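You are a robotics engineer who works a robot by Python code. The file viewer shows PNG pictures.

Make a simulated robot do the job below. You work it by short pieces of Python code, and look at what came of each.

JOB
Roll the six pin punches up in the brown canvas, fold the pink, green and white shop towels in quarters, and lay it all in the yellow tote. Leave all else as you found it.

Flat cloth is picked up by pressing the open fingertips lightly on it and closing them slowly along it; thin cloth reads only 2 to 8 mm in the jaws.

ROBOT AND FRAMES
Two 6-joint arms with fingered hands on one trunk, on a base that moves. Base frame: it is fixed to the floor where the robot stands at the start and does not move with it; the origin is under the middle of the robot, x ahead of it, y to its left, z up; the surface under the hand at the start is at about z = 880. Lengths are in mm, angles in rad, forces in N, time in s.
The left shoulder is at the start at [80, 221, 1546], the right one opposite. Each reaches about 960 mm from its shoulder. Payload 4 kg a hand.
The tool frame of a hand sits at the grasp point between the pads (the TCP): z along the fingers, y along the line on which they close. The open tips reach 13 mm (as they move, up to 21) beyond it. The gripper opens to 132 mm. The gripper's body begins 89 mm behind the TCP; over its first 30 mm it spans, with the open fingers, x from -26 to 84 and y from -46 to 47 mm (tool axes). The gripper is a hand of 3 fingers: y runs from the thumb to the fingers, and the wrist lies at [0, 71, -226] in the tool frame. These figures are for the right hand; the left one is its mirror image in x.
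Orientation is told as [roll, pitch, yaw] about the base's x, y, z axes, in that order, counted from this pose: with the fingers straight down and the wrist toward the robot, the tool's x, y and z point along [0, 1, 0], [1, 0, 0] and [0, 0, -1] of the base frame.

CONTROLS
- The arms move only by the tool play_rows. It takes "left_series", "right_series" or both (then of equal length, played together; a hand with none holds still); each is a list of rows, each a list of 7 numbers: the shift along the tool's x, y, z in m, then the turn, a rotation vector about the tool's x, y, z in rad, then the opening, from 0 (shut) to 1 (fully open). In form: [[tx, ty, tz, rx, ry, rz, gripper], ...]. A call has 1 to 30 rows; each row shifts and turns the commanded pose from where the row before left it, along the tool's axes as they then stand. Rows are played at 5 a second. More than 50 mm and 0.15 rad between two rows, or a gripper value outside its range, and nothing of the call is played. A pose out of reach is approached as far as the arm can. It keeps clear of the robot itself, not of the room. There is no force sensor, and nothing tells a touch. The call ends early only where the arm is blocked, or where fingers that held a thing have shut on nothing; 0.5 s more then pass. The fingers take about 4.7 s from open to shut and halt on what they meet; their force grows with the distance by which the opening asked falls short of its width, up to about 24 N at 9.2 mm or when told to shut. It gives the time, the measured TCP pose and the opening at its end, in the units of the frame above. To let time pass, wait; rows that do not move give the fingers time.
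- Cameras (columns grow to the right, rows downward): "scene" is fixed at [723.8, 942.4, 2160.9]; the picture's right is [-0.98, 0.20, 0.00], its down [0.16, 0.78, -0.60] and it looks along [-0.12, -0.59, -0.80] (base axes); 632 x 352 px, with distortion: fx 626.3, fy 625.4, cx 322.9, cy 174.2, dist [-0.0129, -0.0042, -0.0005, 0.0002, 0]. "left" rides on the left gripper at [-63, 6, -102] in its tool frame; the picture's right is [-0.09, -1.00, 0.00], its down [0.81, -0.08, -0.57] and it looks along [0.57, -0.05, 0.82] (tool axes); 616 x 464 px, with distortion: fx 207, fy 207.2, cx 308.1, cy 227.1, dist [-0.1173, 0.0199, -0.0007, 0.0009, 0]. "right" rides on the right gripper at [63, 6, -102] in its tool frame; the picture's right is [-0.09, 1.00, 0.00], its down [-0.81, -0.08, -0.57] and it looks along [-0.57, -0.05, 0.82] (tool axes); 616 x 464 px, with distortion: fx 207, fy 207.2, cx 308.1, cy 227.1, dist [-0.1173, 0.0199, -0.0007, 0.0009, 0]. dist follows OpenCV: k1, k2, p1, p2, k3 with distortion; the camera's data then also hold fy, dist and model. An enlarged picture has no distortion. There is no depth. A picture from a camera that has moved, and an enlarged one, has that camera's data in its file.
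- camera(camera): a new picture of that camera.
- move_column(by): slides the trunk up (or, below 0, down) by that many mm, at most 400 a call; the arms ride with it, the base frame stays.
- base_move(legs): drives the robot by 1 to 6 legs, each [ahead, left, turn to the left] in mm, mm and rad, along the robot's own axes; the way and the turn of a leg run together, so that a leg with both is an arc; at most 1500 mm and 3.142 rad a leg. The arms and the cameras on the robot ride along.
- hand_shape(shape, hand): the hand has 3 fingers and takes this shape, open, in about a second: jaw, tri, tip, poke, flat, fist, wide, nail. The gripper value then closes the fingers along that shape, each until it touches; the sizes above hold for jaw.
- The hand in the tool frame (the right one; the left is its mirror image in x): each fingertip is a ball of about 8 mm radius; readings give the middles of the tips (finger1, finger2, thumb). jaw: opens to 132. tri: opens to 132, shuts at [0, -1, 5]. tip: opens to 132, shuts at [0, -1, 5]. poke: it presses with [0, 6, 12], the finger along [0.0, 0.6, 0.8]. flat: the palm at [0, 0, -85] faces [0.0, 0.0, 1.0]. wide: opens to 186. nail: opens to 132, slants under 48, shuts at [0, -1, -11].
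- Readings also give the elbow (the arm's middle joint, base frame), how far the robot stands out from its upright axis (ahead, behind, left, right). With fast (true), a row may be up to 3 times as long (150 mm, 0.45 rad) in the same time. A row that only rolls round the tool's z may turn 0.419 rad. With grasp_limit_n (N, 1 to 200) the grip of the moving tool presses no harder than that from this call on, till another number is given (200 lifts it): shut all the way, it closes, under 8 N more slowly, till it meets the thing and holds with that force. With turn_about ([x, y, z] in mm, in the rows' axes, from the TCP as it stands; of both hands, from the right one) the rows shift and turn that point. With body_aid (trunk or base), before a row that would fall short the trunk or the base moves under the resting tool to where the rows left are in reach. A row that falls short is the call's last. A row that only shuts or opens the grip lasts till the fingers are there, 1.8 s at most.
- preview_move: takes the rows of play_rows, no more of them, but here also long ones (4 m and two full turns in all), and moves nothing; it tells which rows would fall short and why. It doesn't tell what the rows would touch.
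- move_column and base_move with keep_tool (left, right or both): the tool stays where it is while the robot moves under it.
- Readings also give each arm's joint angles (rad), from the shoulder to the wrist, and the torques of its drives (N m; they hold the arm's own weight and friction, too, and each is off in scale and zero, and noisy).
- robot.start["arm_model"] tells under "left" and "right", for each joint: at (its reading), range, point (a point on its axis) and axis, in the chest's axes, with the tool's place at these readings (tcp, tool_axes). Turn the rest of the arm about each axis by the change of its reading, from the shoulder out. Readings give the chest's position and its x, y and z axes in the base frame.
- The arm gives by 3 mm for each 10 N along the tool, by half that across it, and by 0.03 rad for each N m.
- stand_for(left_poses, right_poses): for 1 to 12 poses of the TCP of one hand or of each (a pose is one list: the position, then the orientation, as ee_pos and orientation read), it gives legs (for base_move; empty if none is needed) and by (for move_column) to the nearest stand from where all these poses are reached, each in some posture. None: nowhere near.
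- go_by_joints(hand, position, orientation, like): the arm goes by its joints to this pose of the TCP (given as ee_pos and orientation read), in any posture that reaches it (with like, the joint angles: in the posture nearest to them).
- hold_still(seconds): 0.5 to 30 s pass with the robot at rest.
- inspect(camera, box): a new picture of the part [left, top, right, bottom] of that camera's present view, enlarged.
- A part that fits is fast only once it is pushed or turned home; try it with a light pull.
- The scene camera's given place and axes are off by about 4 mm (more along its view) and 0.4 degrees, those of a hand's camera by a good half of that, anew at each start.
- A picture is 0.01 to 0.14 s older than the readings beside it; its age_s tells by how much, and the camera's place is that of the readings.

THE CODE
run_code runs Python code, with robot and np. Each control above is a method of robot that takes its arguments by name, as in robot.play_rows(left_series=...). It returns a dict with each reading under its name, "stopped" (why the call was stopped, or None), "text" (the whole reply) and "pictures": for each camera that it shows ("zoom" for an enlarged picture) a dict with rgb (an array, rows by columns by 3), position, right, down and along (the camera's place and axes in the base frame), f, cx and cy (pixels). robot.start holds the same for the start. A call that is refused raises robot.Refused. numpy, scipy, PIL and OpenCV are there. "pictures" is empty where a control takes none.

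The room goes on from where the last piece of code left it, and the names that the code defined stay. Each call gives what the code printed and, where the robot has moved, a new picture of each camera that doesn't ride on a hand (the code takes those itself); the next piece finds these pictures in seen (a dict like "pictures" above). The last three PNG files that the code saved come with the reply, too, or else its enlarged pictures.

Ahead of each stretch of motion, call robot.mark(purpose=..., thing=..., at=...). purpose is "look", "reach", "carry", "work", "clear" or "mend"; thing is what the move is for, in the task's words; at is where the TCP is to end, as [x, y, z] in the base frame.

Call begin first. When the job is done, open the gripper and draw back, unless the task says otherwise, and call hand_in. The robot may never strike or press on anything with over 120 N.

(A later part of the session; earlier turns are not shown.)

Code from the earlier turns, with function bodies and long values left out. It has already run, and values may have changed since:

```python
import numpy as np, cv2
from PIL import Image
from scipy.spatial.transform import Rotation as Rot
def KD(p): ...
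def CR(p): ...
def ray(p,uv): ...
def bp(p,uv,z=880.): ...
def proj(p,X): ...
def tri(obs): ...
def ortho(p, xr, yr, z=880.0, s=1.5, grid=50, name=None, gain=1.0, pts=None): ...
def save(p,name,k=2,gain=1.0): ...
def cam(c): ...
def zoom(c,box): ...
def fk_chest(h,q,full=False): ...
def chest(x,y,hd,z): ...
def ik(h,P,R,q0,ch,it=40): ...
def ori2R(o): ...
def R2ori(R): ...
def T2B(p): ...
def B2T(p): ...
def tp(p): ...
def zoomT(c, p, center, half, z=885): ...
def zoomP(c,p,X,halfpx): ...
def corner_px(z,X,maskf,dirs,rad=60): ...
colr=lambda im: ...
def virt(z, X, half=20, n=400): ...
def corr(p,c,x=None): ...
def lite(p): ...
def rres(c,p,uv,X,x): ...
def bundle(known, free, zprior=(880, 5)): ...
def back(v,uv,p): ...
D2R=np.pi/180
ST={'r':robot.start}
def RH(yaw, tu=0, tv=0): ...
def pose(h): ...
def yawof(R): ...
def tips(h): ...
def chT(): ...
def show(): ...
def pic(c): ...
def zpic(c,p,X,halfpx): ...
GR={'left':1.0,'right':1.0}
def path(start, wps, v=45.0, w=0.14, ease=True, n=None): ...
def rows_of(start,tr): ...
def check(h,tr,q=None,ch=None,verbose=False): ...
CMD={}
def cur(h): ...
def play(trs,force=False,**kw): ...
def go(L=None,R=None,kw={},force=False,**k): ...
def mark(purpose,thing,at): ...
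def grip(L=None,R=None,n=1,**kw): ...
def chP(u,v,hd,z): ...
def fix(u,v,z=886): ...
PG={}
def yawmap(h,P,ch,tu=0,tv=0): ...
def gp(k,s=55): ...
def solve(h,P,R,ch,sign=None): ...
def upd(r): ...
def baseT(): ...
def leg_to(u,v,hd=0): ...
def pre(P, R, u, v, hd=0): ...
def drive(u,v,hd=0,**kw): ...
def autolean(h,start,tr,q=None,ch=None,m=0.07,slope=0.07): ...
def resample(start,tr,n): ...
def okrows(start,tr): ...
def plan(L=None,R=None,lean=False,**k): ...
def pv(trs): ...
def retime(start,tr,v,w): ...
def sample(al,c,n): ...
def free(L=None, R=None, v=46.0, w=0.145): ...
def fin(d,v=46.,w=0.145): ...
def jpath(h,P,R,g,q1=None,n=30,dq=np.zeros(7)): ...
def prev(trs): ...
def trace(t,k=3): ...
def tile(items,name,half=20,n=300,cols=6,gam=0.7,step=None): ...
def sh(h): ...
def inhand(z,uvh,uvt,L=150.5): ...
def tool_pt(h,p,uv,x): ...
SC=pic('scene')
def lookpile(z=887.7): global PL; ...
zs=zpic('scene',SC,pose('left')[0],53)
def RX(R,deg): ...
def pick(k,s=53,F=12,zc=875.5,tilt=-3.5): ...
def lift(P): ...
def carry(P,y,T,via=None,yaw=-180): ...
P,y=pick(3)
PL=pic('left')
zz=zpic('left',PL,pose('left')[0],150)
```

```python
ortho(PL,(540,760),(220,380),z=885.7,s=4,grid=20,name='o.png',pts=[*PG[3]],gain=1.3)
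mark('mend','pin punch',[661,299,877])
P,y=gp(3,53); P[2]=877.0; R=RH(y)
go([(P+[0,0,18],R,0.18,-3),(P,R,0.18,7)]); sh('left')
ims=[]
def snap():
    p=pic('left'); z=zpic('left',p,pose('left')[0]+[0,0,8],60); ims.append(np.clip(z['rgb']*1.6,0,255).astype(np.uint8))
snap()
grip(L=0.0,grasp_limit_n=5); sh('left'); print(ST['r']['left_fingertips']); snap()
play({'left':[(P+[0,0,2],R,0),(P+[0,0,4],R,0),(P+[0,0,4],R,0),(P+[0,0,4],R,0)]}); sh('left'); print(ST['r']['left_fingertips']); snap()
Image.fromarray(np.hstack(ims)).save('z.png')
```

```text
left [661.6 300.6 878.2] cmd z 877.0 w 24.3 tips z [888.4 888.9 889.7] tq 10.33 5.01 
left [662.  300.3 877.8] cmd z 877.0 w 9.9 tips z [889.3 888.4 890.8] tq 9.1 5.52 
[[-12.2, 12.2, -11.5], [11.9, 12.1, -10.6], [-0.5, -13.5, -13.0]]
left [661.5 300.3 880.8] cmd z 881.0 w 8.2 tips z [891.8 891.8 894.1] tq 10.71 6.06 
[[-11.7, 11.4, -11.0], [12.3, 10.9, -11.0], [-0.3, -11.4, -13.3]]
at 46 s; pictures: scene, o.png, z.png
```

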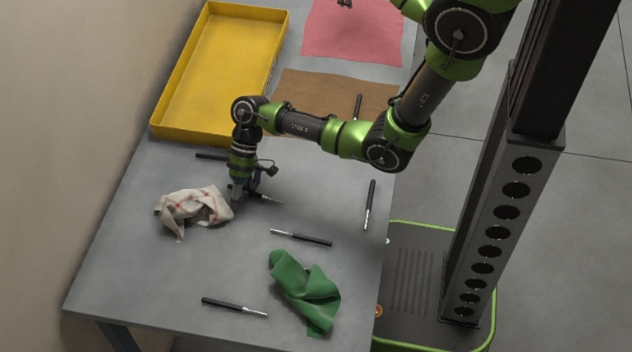

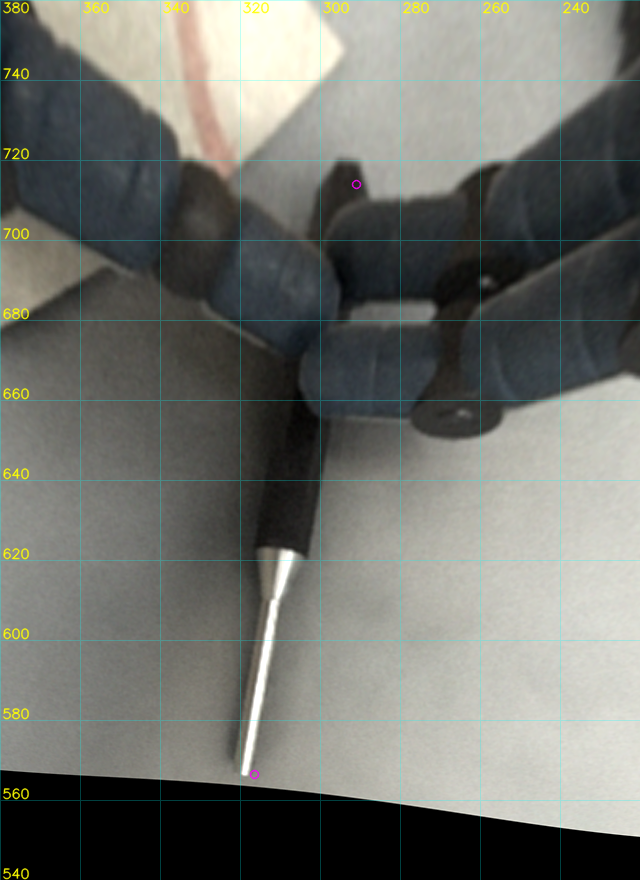

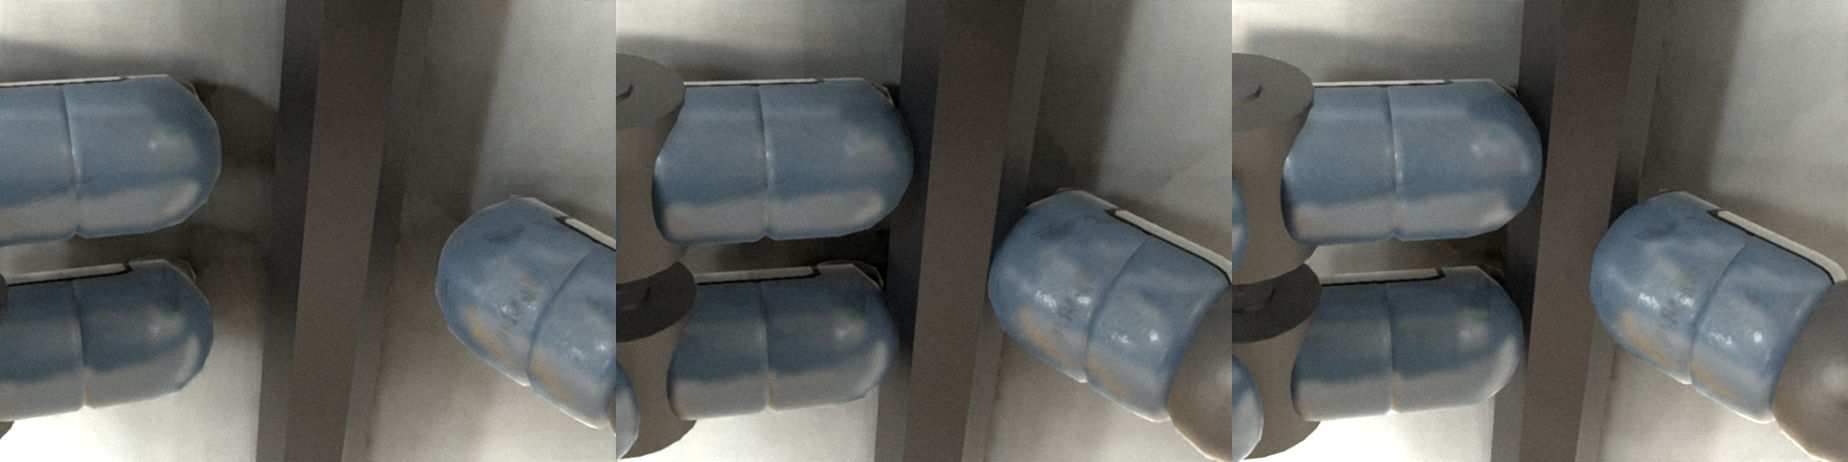

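```python
ims=[]
for dz in (5.5,7.5,11):
    r=play({'left':[(P+[0,0,dz],R,0)]*3}); sh('left'); print(ST['r']['left_fingertips']); snap()
    if r['stopped'] or r['left_grip_width']<3: break
Image.fromarray(np.hstack(ims)).save('z.png')
```

```text
left [662.1 299.9 882.2] cmd z 882.5 w 6.4 tips z [893.2 893.2 895.5] tq 11.49 6.4 
[[-11.7, 11.4, -11.0], [12.3, 10.9, -11.0], [-0.3, -11.4, -13.3]]
left [661.8 300.5 884.4] cmd z 884.5 w 6.1 tips z [894.5 895.4 897.7] tq 11.56 6.6 
[[-12.1, 10.3, -10.1], [12.3, 10.9, -11.0], [-0.3, -11.4, -13.3]]
left [661.5 300.1 888.4] cmd z 888.0 w 6.1 tips z [898.5 899.4 901.7] tq 10.78 6.9 
[[-12.1, 10.3, -10.1], [12.3, 10.9, -11.0], [-0.3, -11.4, -13.3]]
at 49 s; pictures: scene, z.png
```

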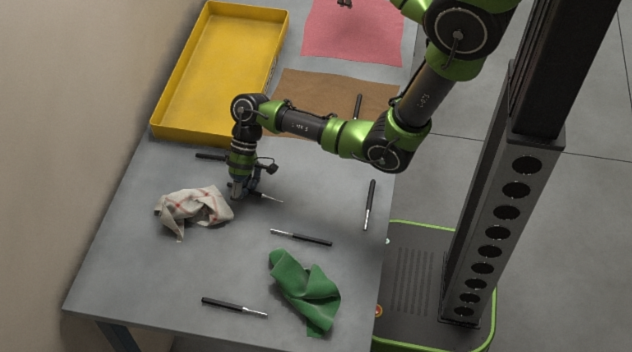

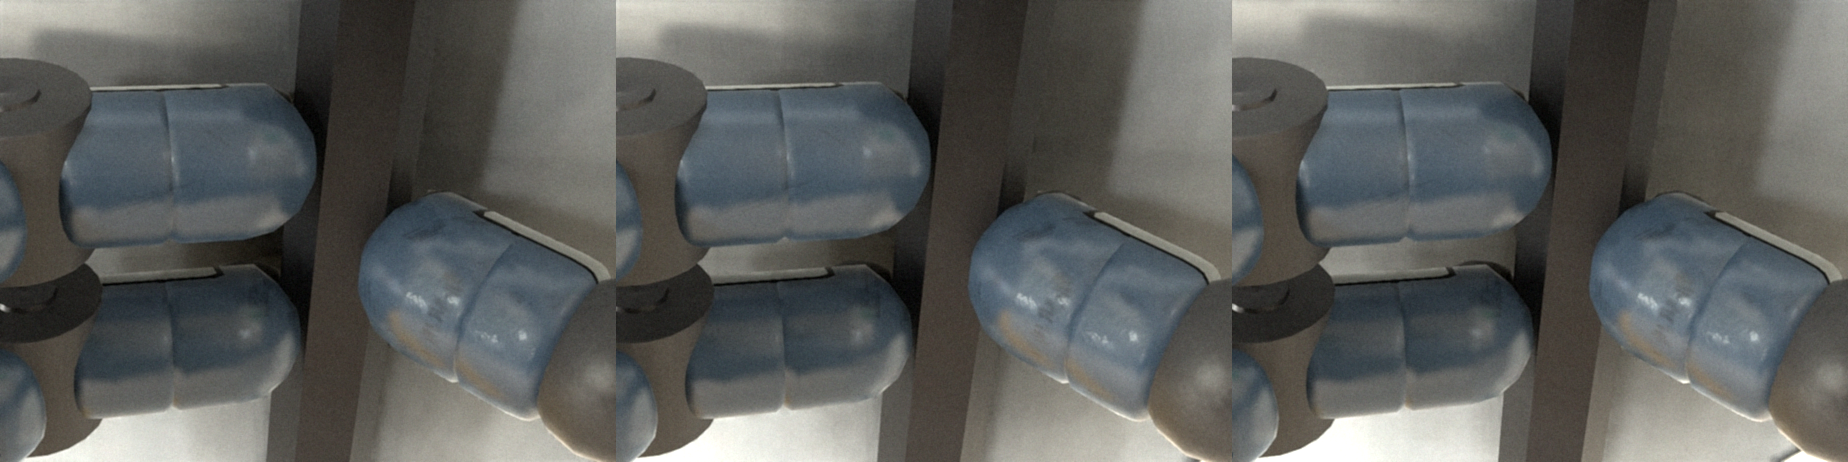

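```python
if carry(P,y,[448,-29,894.5]): zz=lookpile()
```

```text
left [447.5 -29.3 905.9] cmd z 904.5 w 4.8 tips z [917.3 917.  916.6] tq 9.51 7.01
at 53 s; pictures: scene, z.png, o.png
```

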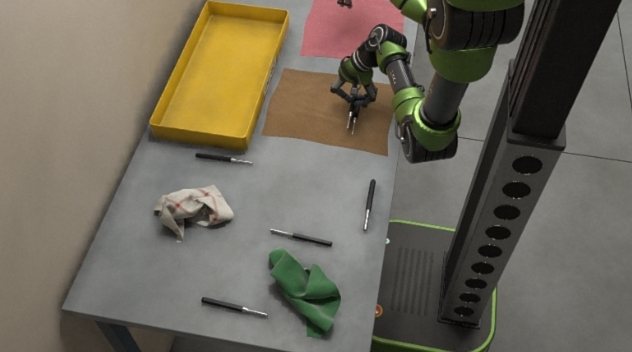

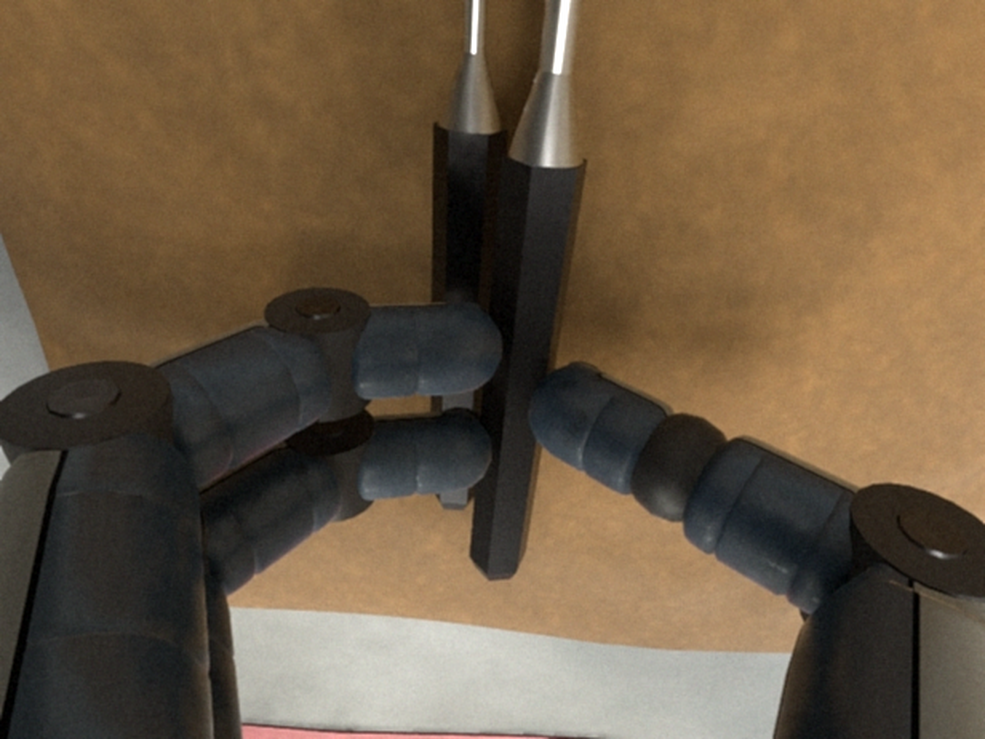

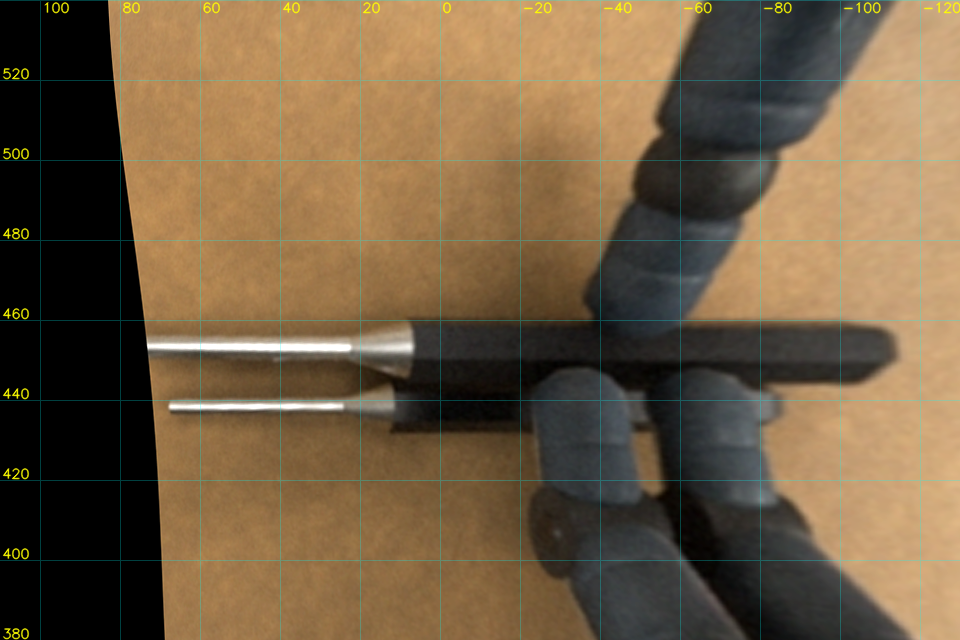

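```python
def put(T,yaw=-180):
    T=np.array(T,float)
    go([(T,RH(yaw),0,6)]); sh('left')
    mark('clear','pin punch',T+[0,0,30]); grip(L=0.15); return T
def reach(T,k,via=None,z=915,s=53):
    P,y=gp(k,s); mark('reach','pin punch',P); y0=yawof(cur('left')[1]); y0=y0-360 if y0>90 else y0
    mid=(T+P)/2; mid[2]=950
    if via is not None: mid=np.array(via,float)
    a=T*0.96+mid*0.04; a[2]=T[2]+24; b=P*0.93+mid*0.07; b[2]=z+22
    trs=free([(a,RH(y0),0.18,24),(mid,RH((y+y0)/2),0.18),(b,RH(y+0.05*(y0-y)),0.18),([P[0],P[1],z],RH(y),0.18)])
    play(trs); sh('left')
    global PL
    PL=pic('left'); save(PL,'l.png',1.5,1.3); ortho(PL,(P[0]-110,P[0]+110),(P[1]-110,P[1]+110),z=885.7,s=4,grid=20,name='o.png',pts=[*PG[k]],gain=1.3)
T=put([450.5,-29,894.3])
PG[5]=(np.array([683.5,604.5,885.7]),np.array([532.8,612,885.7]))
reach(T,5,via=[560,300,965])
SC=pic('scene'); zs=zpic('scene',SC,[450,-20,885],53); save(zs,'s.png',1.5,1.3)
```

```text
left [450.2 -28.7 895. ] cmd z 894.3 w 4.8 tips z [904.7 906.1 906.3] tq 10.39 6.66 
left [630.8 607.8 915.1] cmd z 915.0 w 22.2 tips z [925.9 926.3 926.1] tq 11.66 6.39
at 60 s; pictures: scene, l.png, o.png, s.png
```

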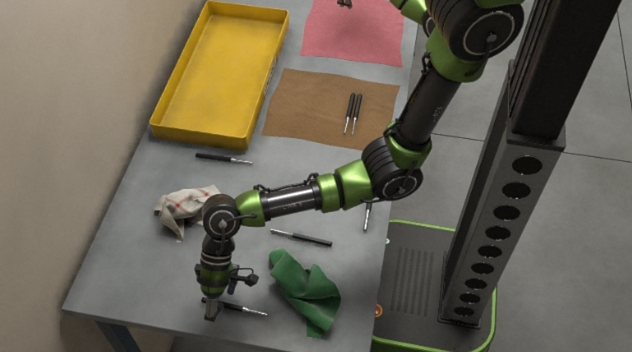

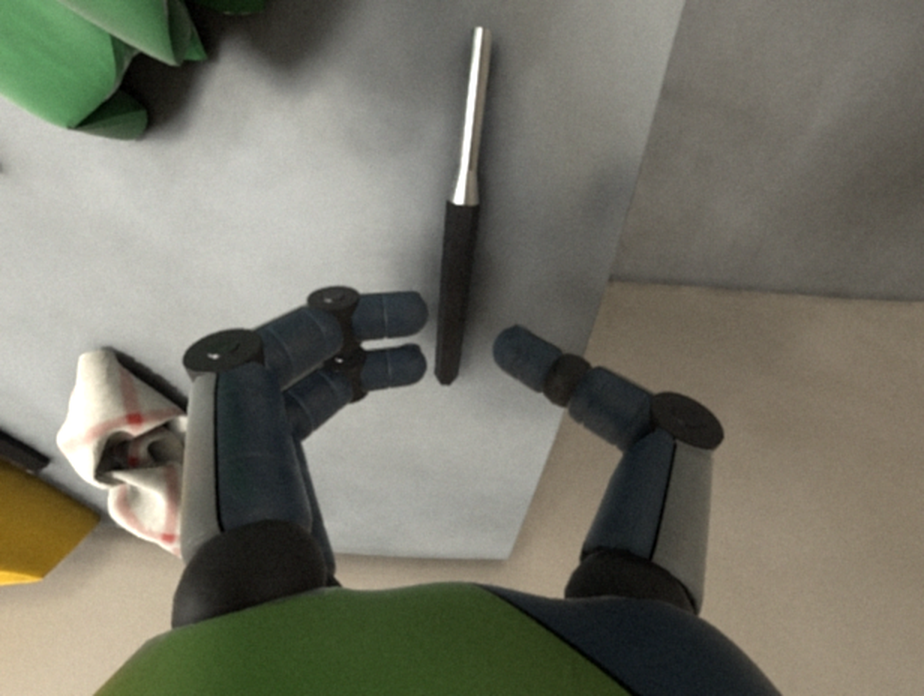

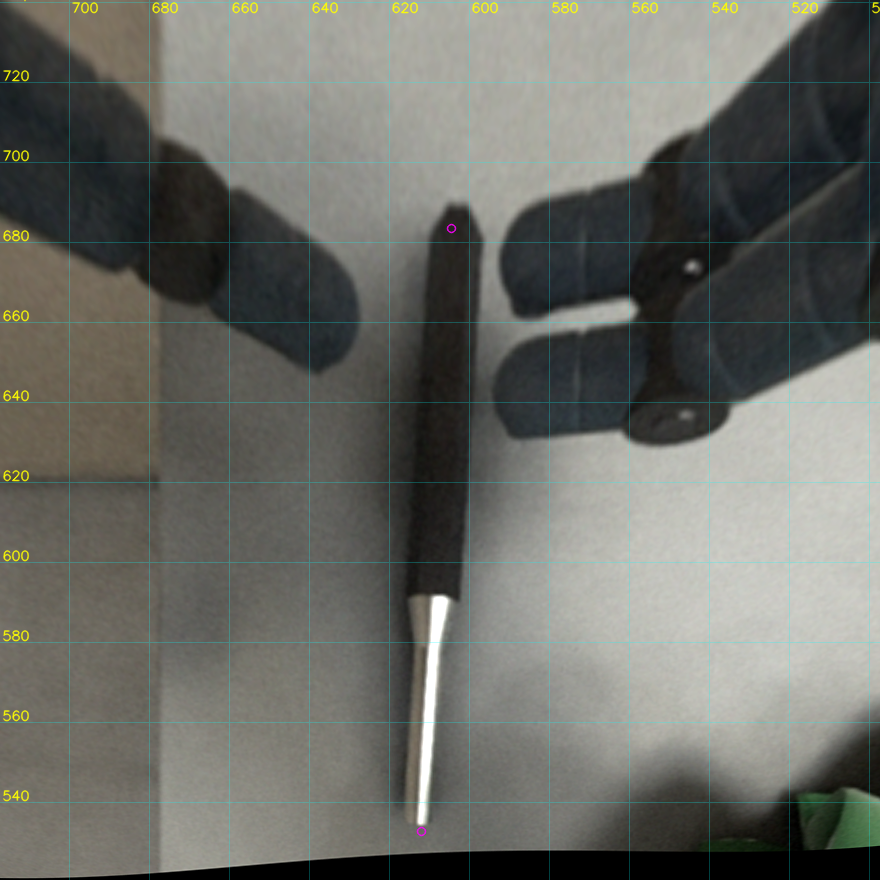

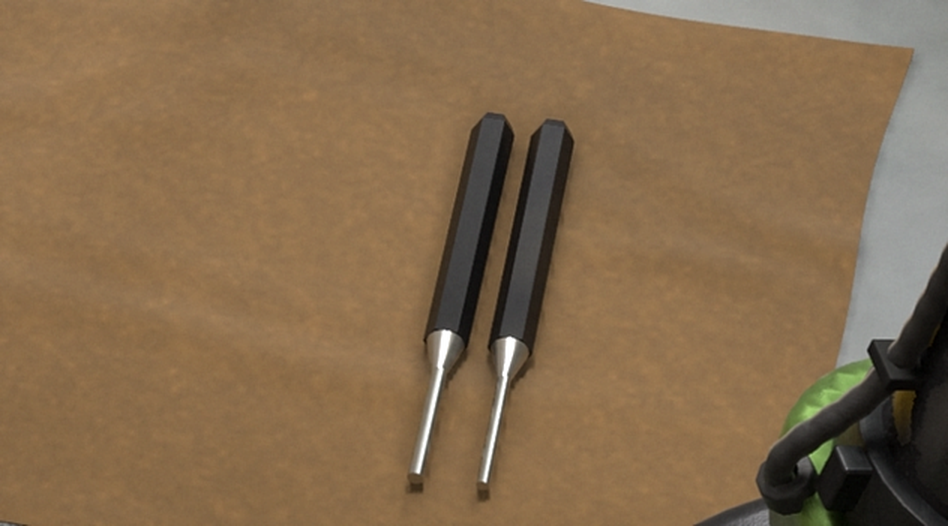

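```python
def pick(k,s=53,zc=877.8):
    P,y=gp(k,s); P[2]=zc; R=RH(y)
    go([(P+[0,0,13],R,0.18,20),(P,R,0.18,7)]); sh('left')
    grip(L=0.0,grasp_limit_n=5); sh('left')
    return P,y
def lift(P):
    R=cur('left')[1]
    r=play({'left':[(P+[0,0,d],R,0) for d in(1.5,2.7,3.5,4.1,4.7,5.4,6.3,7.7,10,14,20,27)]}); sh('left')
    return not r['stopped'] and r['left_grip_width']>2
PG[5]=(np.array([684,603.5,885.7]),np.array([534,613,885.7]))
P,y=pick(5,55)
mark('carry','pin punch',[472,-27,894])
if lift(P) and carry(P,y,[472,-27,894.3],via=[600,330,965]): zz=lookpile()
```

```text
left [629.1 607.6 878.8] cmd z 877.8 w 22.6 tips z [889.5 890.  891.6] tq 10.04 5.22 
left [629.  607.4 877.9] cmd z 877.8 w 10.2 tips z [888.7 888.9 891. ] tq 10.58 6.09 
left [629. 607. 904.] cmd z 904.8 w 6.2 tips z [915.3 914.8 916.6] tq 11.49 7.33 
left [472.  -27.4 905.1] cmd z 904.3 w 3.4 tips z [916.9 917.5 918.4] tq 9.78 6.39
at 70 s; pictures: scene, z.png, o.png
```

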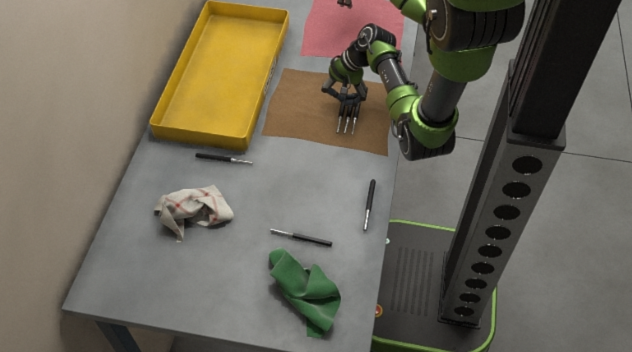

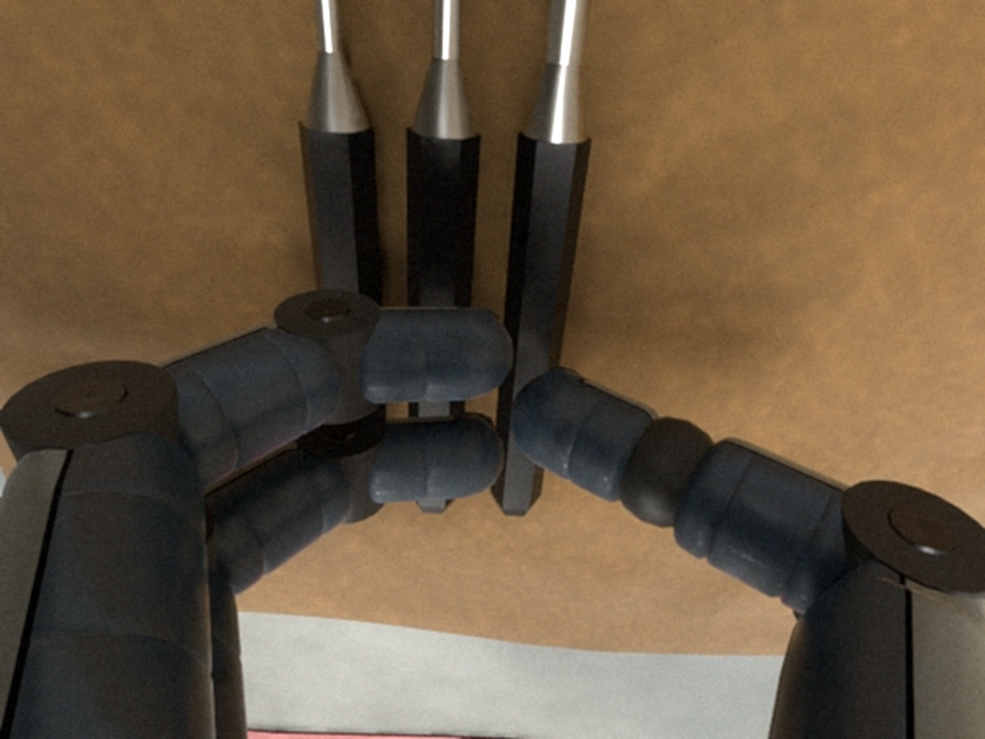

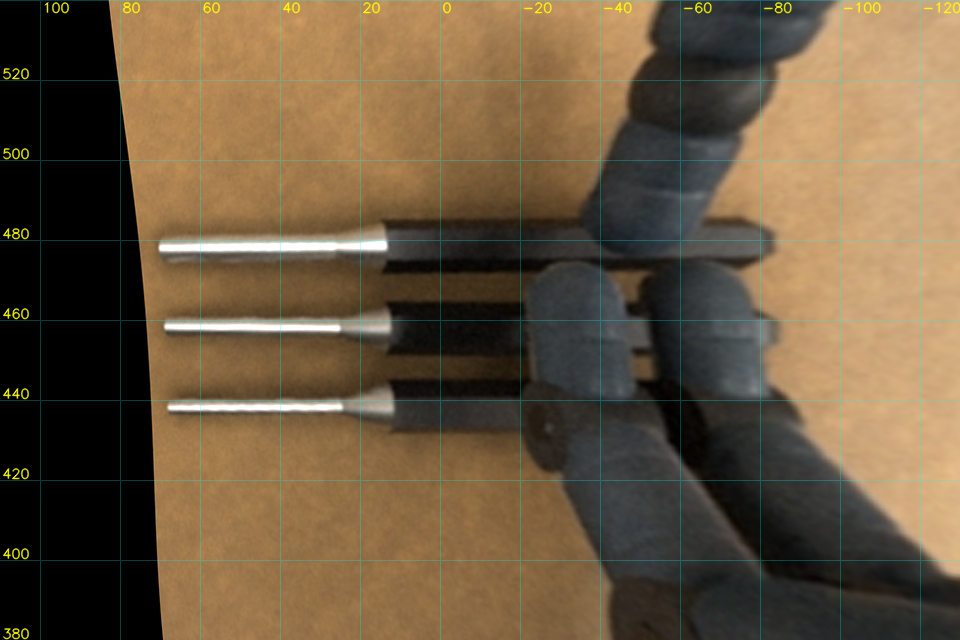

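```python
mark('reach','pin punch',[811,213,890])
trs=free([([478,-22,935],RH(-180),0.15,25),([620,110,975],RH(-178),0.53),([780,215,975],RH(-178),0.53),([809,217,935],RH(-178),0.53,25)])
print(check('left',trs['left'])); play(trs); sh('left'); print(ST['r']['left_fingertips'])
PL=pic('left'); save(PL,'l.png',1.5,1.3); ortho(PL,(660,900),(120,360),z=885.7,s=4,grid=20,name='o.png',pts=[*PG[4]],gain=1.3)
ortho(PL,(660,900),(120,360),z=937,s=3,grid=20,name='o2.png',gain=1.3)
```

```text
{'err': np.float64(0.0), 'jump': np.float64(0.23), 'margin': np.float64(0.22), 'q': array([-0.24,  0.42,  0.  ,  1.09, -0.24, -0.85, -2.76])}
left [808.8 217.4 935.7] cmd z 935.0 w 70.4 tips z [932.5 932.3 933. ] tq 15.61 6.62 
[[-12.0, 42.9, 3.1], [12.2, 43.9, 3.3], [0.4, -44.6, 2.8]]
at 73 s; pictures: scene, l.png, o.png, o2.png
```

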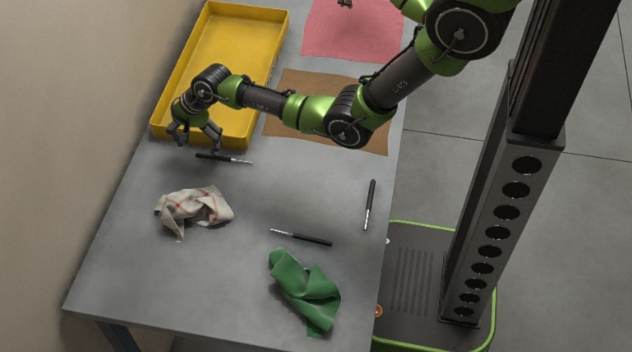

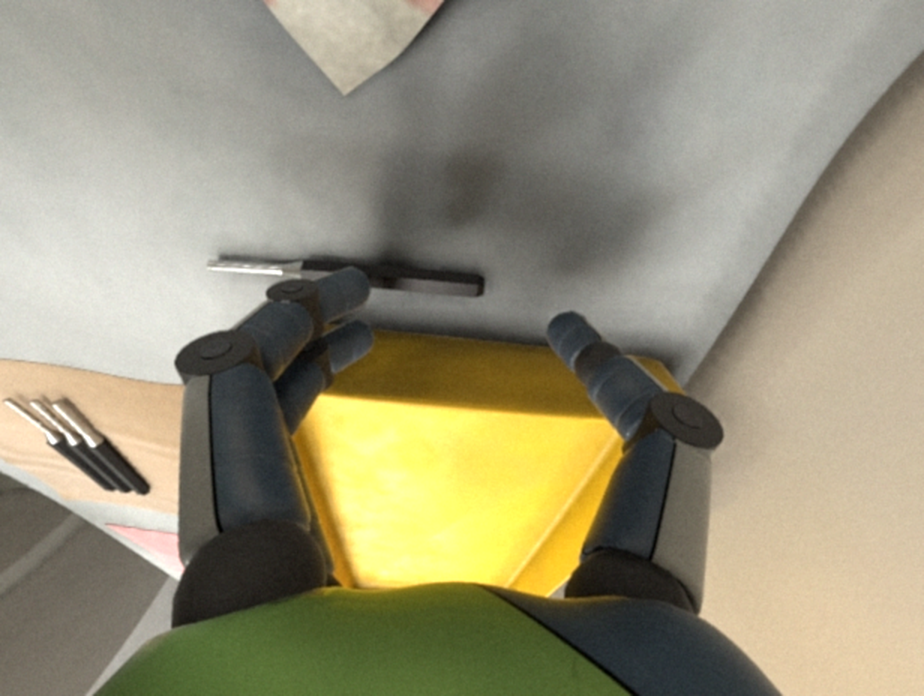

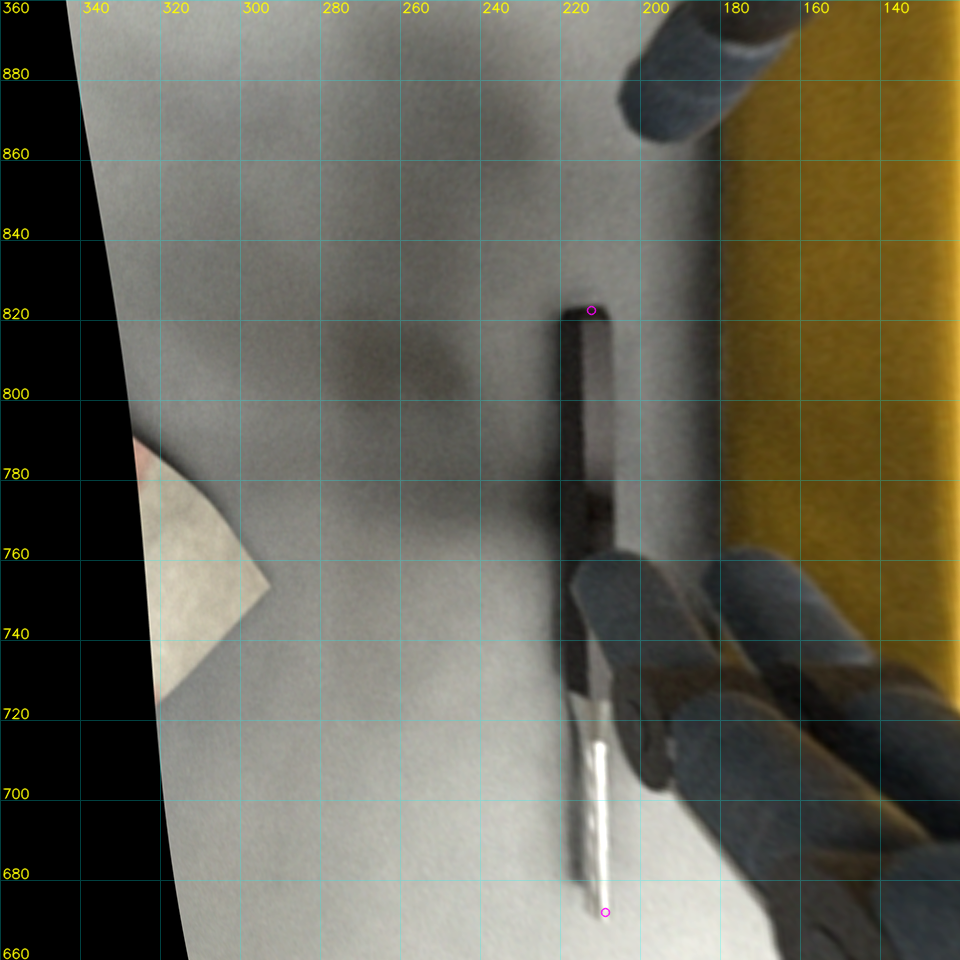

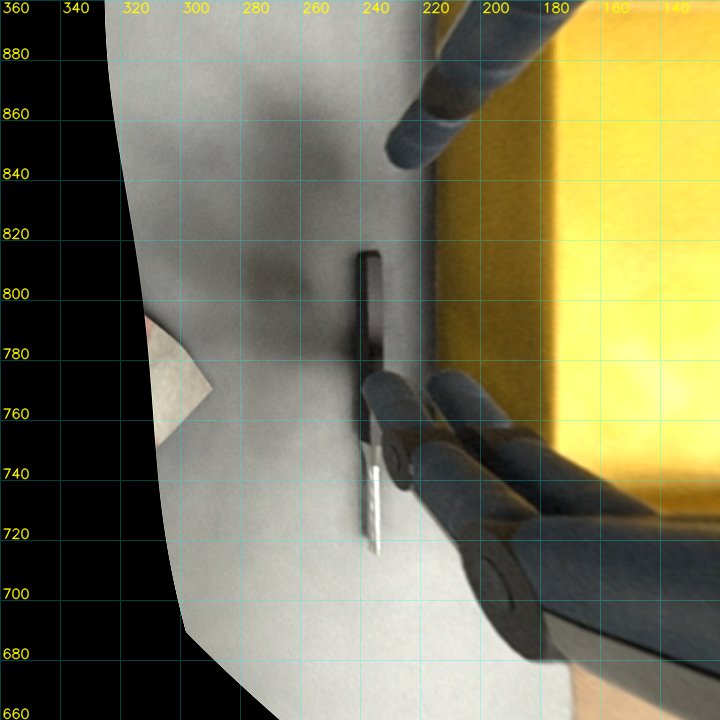

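```python
R=RH(-179)
go([([811,213.3,908],R,0.53,18),([811,213.3,896.3],R,0.53,6)]); sh('left')
mark('work','pin punch',[811,256,896])
go([([811,256,896.5],R,0.53,9)]); sh('left')
PL=pic('left'); ortho(PL,(660,900),(160,360),z=885.7,s=4,grid=20,name='o.png',gain=1.3)
```

```text
left [811.5 212.6 897.3] cmd z 896.3 w 70.4 tips z [894.3 894.1 894.4] tq 15.4 5.73 
left [810.2 256.1 896.9] cmd z 896.5 w 70.4 tips z [893.9 893.7 894. ] tq 14.49 6.49
at 77 s; pictures: scene, o.png
```

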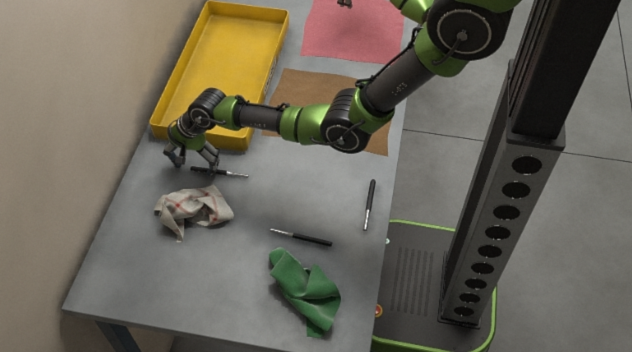

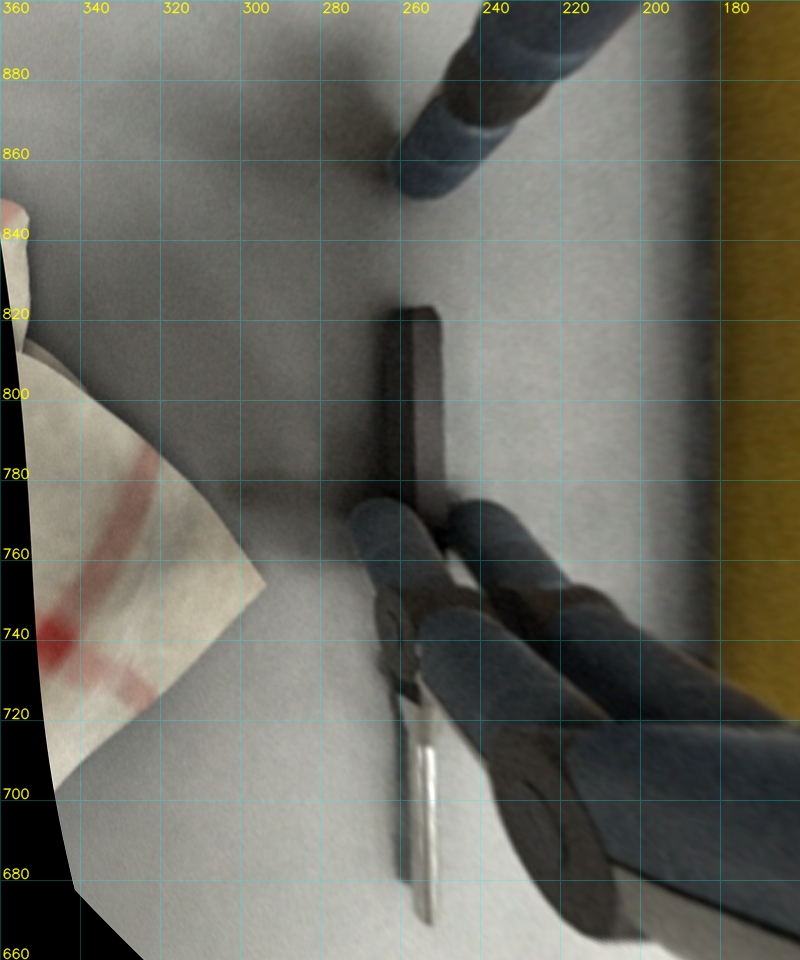

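```python
LIFT=(1.5,2.7,3.5,4.1,4.7,5.4,6.3,7.7,10,14,20)
def pick_place(k,s,T,vias,yaw=-180,zc=877.8):
    P,y=gp(k,s); P[2]=zc; R=RH(y); T=np.array(T,float)
    down=path(cur('left'),[(P+[0,0,13],R,0.18,20),(P,R,0.18,7)])
    up=[(P+[0,0,d],R,0) for d in LIFT]
    tr=up+path(up[-1],[(np.array(v[:3],float),RH(v[3]),0,44) for v in vias]+[(T+[0,0,7],RH(yaw),0,25),(T,RH(yaw),0,7)])
    c=check('left',down+tr); print(len(tr),c); assert c['err']<2 and len(tr)<=30
    rows=rows_of((P,R),tr)
    play({'left':down}); sh('left')
    r=upd(robot.play_rows(left_series=[[0,0,0,0,0,0,0.]],grasp_limit_n=5)); GR['left']=0; sh('left')
    if not 7<r['left_grip_width']<14: return False
    mark('carry','pin punch',T)
    r=upd(robot.play_rows(left_series=rows))
    if r['stopped']: CMD.pop('left'); sh('left'); return False
    CMD['left']=(T,RH(yaw)); sh('left')
    mark('clear','pin punch',T+[0,0,30]); grip(L=0.15); return True
PG[4]=(np.array([823,256.5,885.7]),np.array([670,253.5,885.7]))
P,y=gp(4,54); mark('reach','pin punch',P)
go([([808,257,916],RH(-177),0.45,20),([785,258,922],RH(-130),0.25),([P[0],P[1],908],RH(y),0.18)])
ok=pick_place(4,54,[467,-28,894.5],[(735,252,908,-98),(610,190,914,-132),(490,5,912,-172)])
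zz=lookpile(890)
```

```text
25 {'err': np.float64(0.0), 'jump': np.float64(0.32), 'margin': np.float64(0.39), 'q': array([-1.14,  0.08,  0.  ,  1.44, -0.66, -1.27, -1.87])}
left [770.2 252.7 883.7] cmd z 877.8 w 25.0 tips z [900.2 895.3 895.4] tq 11.58 2.19 
left [771.5 253.3 883.6] cmd z 877.8 w 6.6 tips z [899.6 894.9 896.4] tq 11.59 1.13
at 83 s; pictures: scene, z.png, o.png
```

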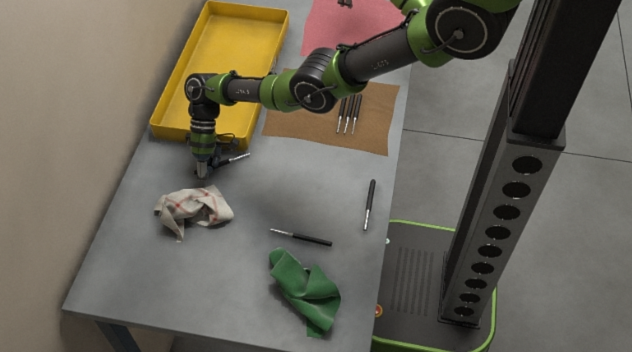

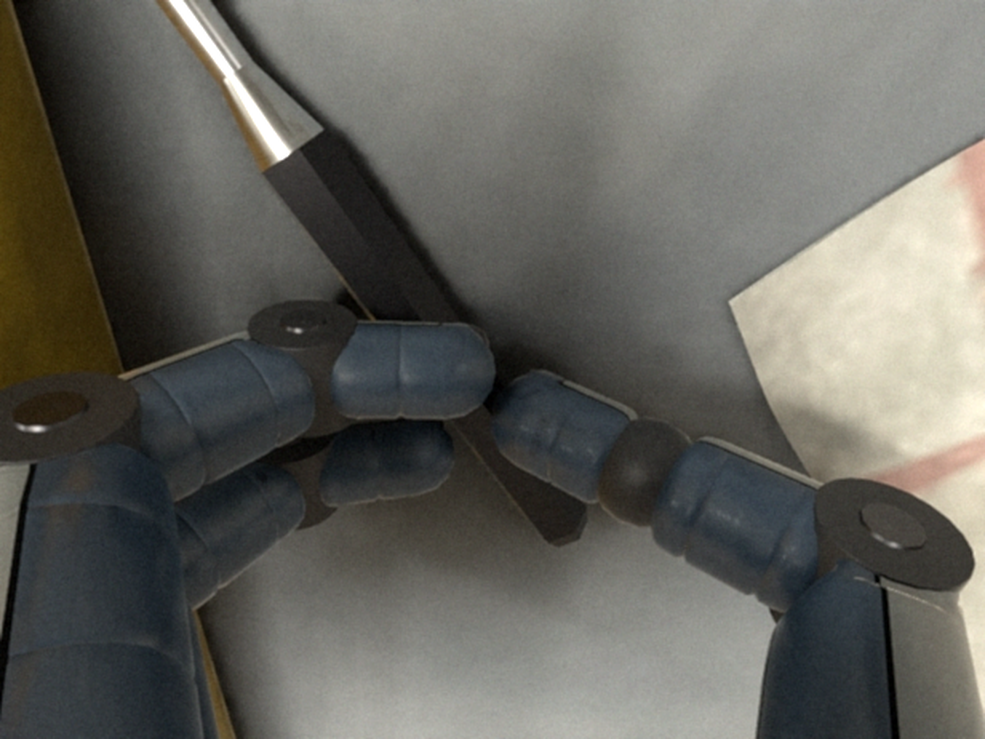

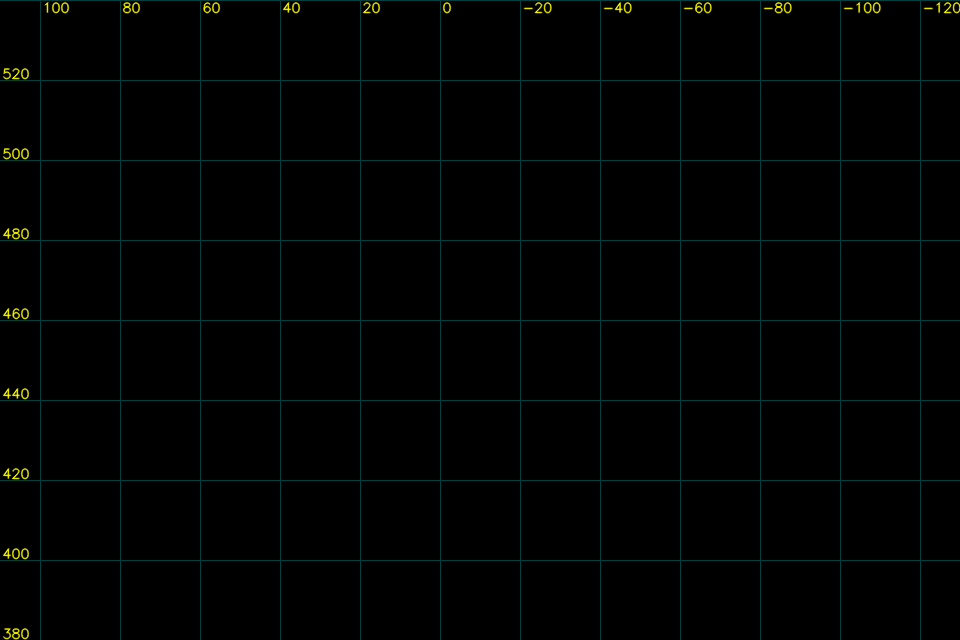

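```python
mark('mend','pin punch',[770,256,910])
P=cur('left')[0]
go([([P[0],P[1],893],None,0.1,8),([P[0],P[1],910],None,0.18,12)]); sh('left')
PL=pic('left'); ortho(PL,(650,860),(150,340),z=885.7,s=4,grid=20,name='o.png',gain=1.3); save(PL,'l.png',1.5,1.3)
```

```text
left [769.  255.7 910.5] cmd z 910.0 w 23.8 tips z [921.6 920.5 922.4] tq 16.9 5.98
at 84 s; pictures: scene, o.png, l.png
```

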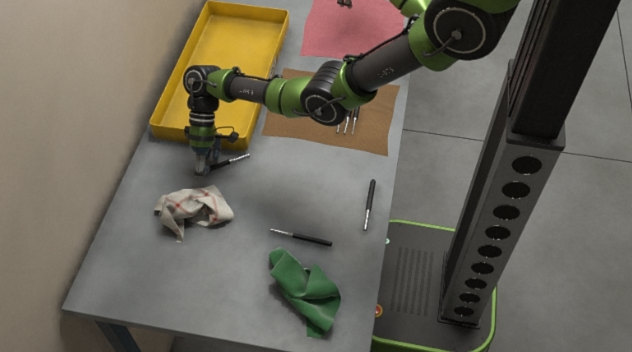

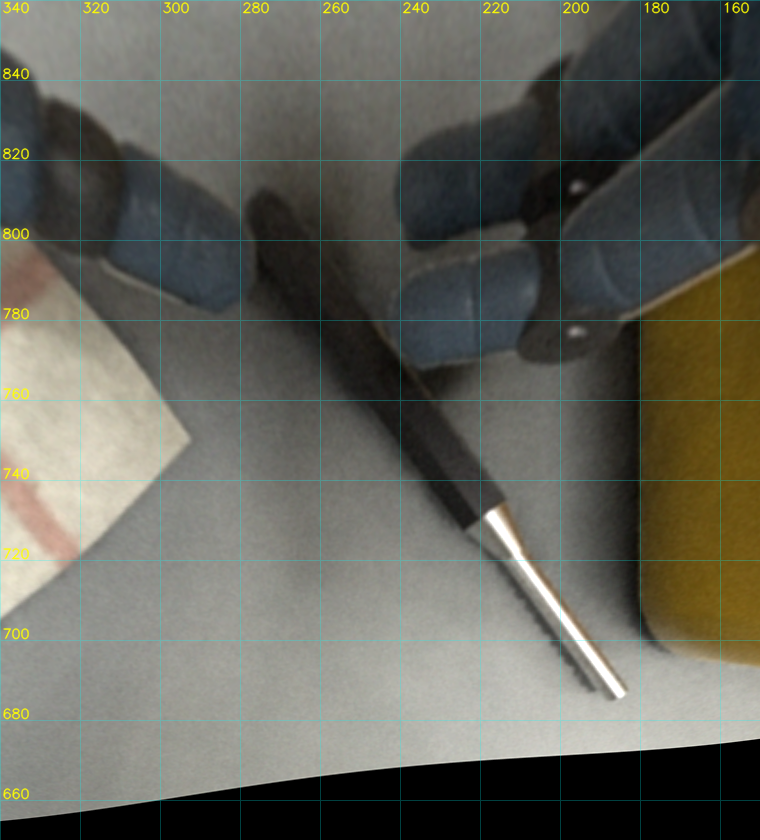

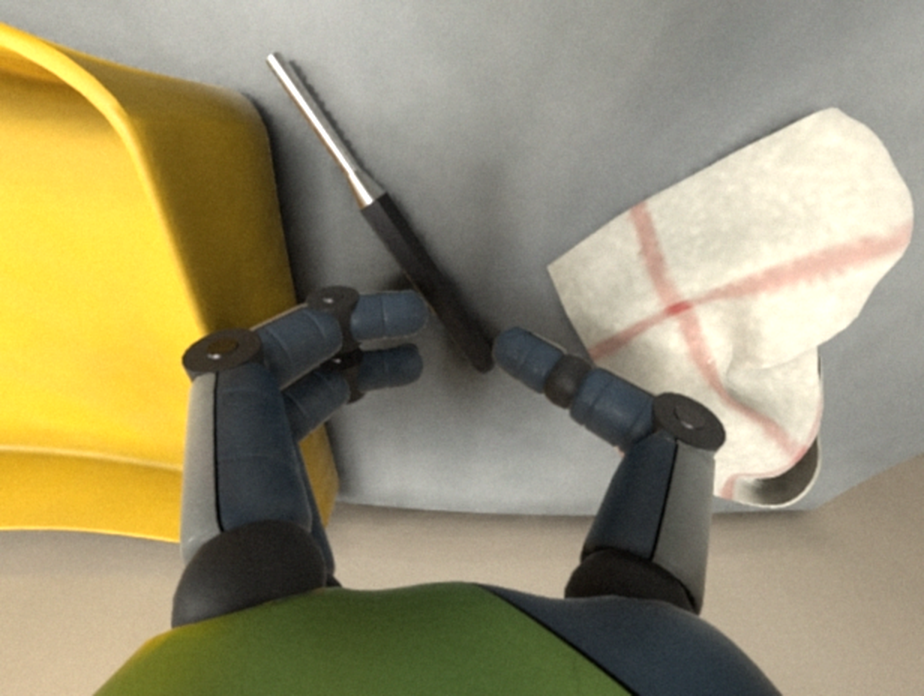

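```python
PG[4]=(np.array([807.5,272.5,885.7]),np.array([686,185.5,885.7]))
P,y=gp(4,52); R=RH(y); off=-R[:,1]*13.5; print(P,y,off)
go([([P[0]+off[0],P[1]+off[1],908],R,0.345)]); sh('left'); print(ST['r']['left_fingertips'], ST['r']['left_joint angles'])
PL=pic('left'); save(PL,'l.png',2,1.3); ortho(PL,(650,860),(150,340),z=885.7,s=4,grid=20,name='o.png',gain=1.3,pts=[*PG[4]])
```

```text
[765.22115594 242.22625981 893.        ] -54.395466019566896 [-7.8595287  10.97623836 -0.        ]
left [757.7 253.7 908.1] cmd z 908.0 w 45.1 tips z [919.6 918.6 920.5] tq 18.8 4.99 
[[-11.9, 30.5, -11.5], [12.4, 30.6, -10.5], [0.5, -32.2, -12.4]] [-0.251, 0.728, 0.0, 0.483, -0.431, -1.765, -0.649]
at 85 s; pictures: scene, l.png, o.png
```

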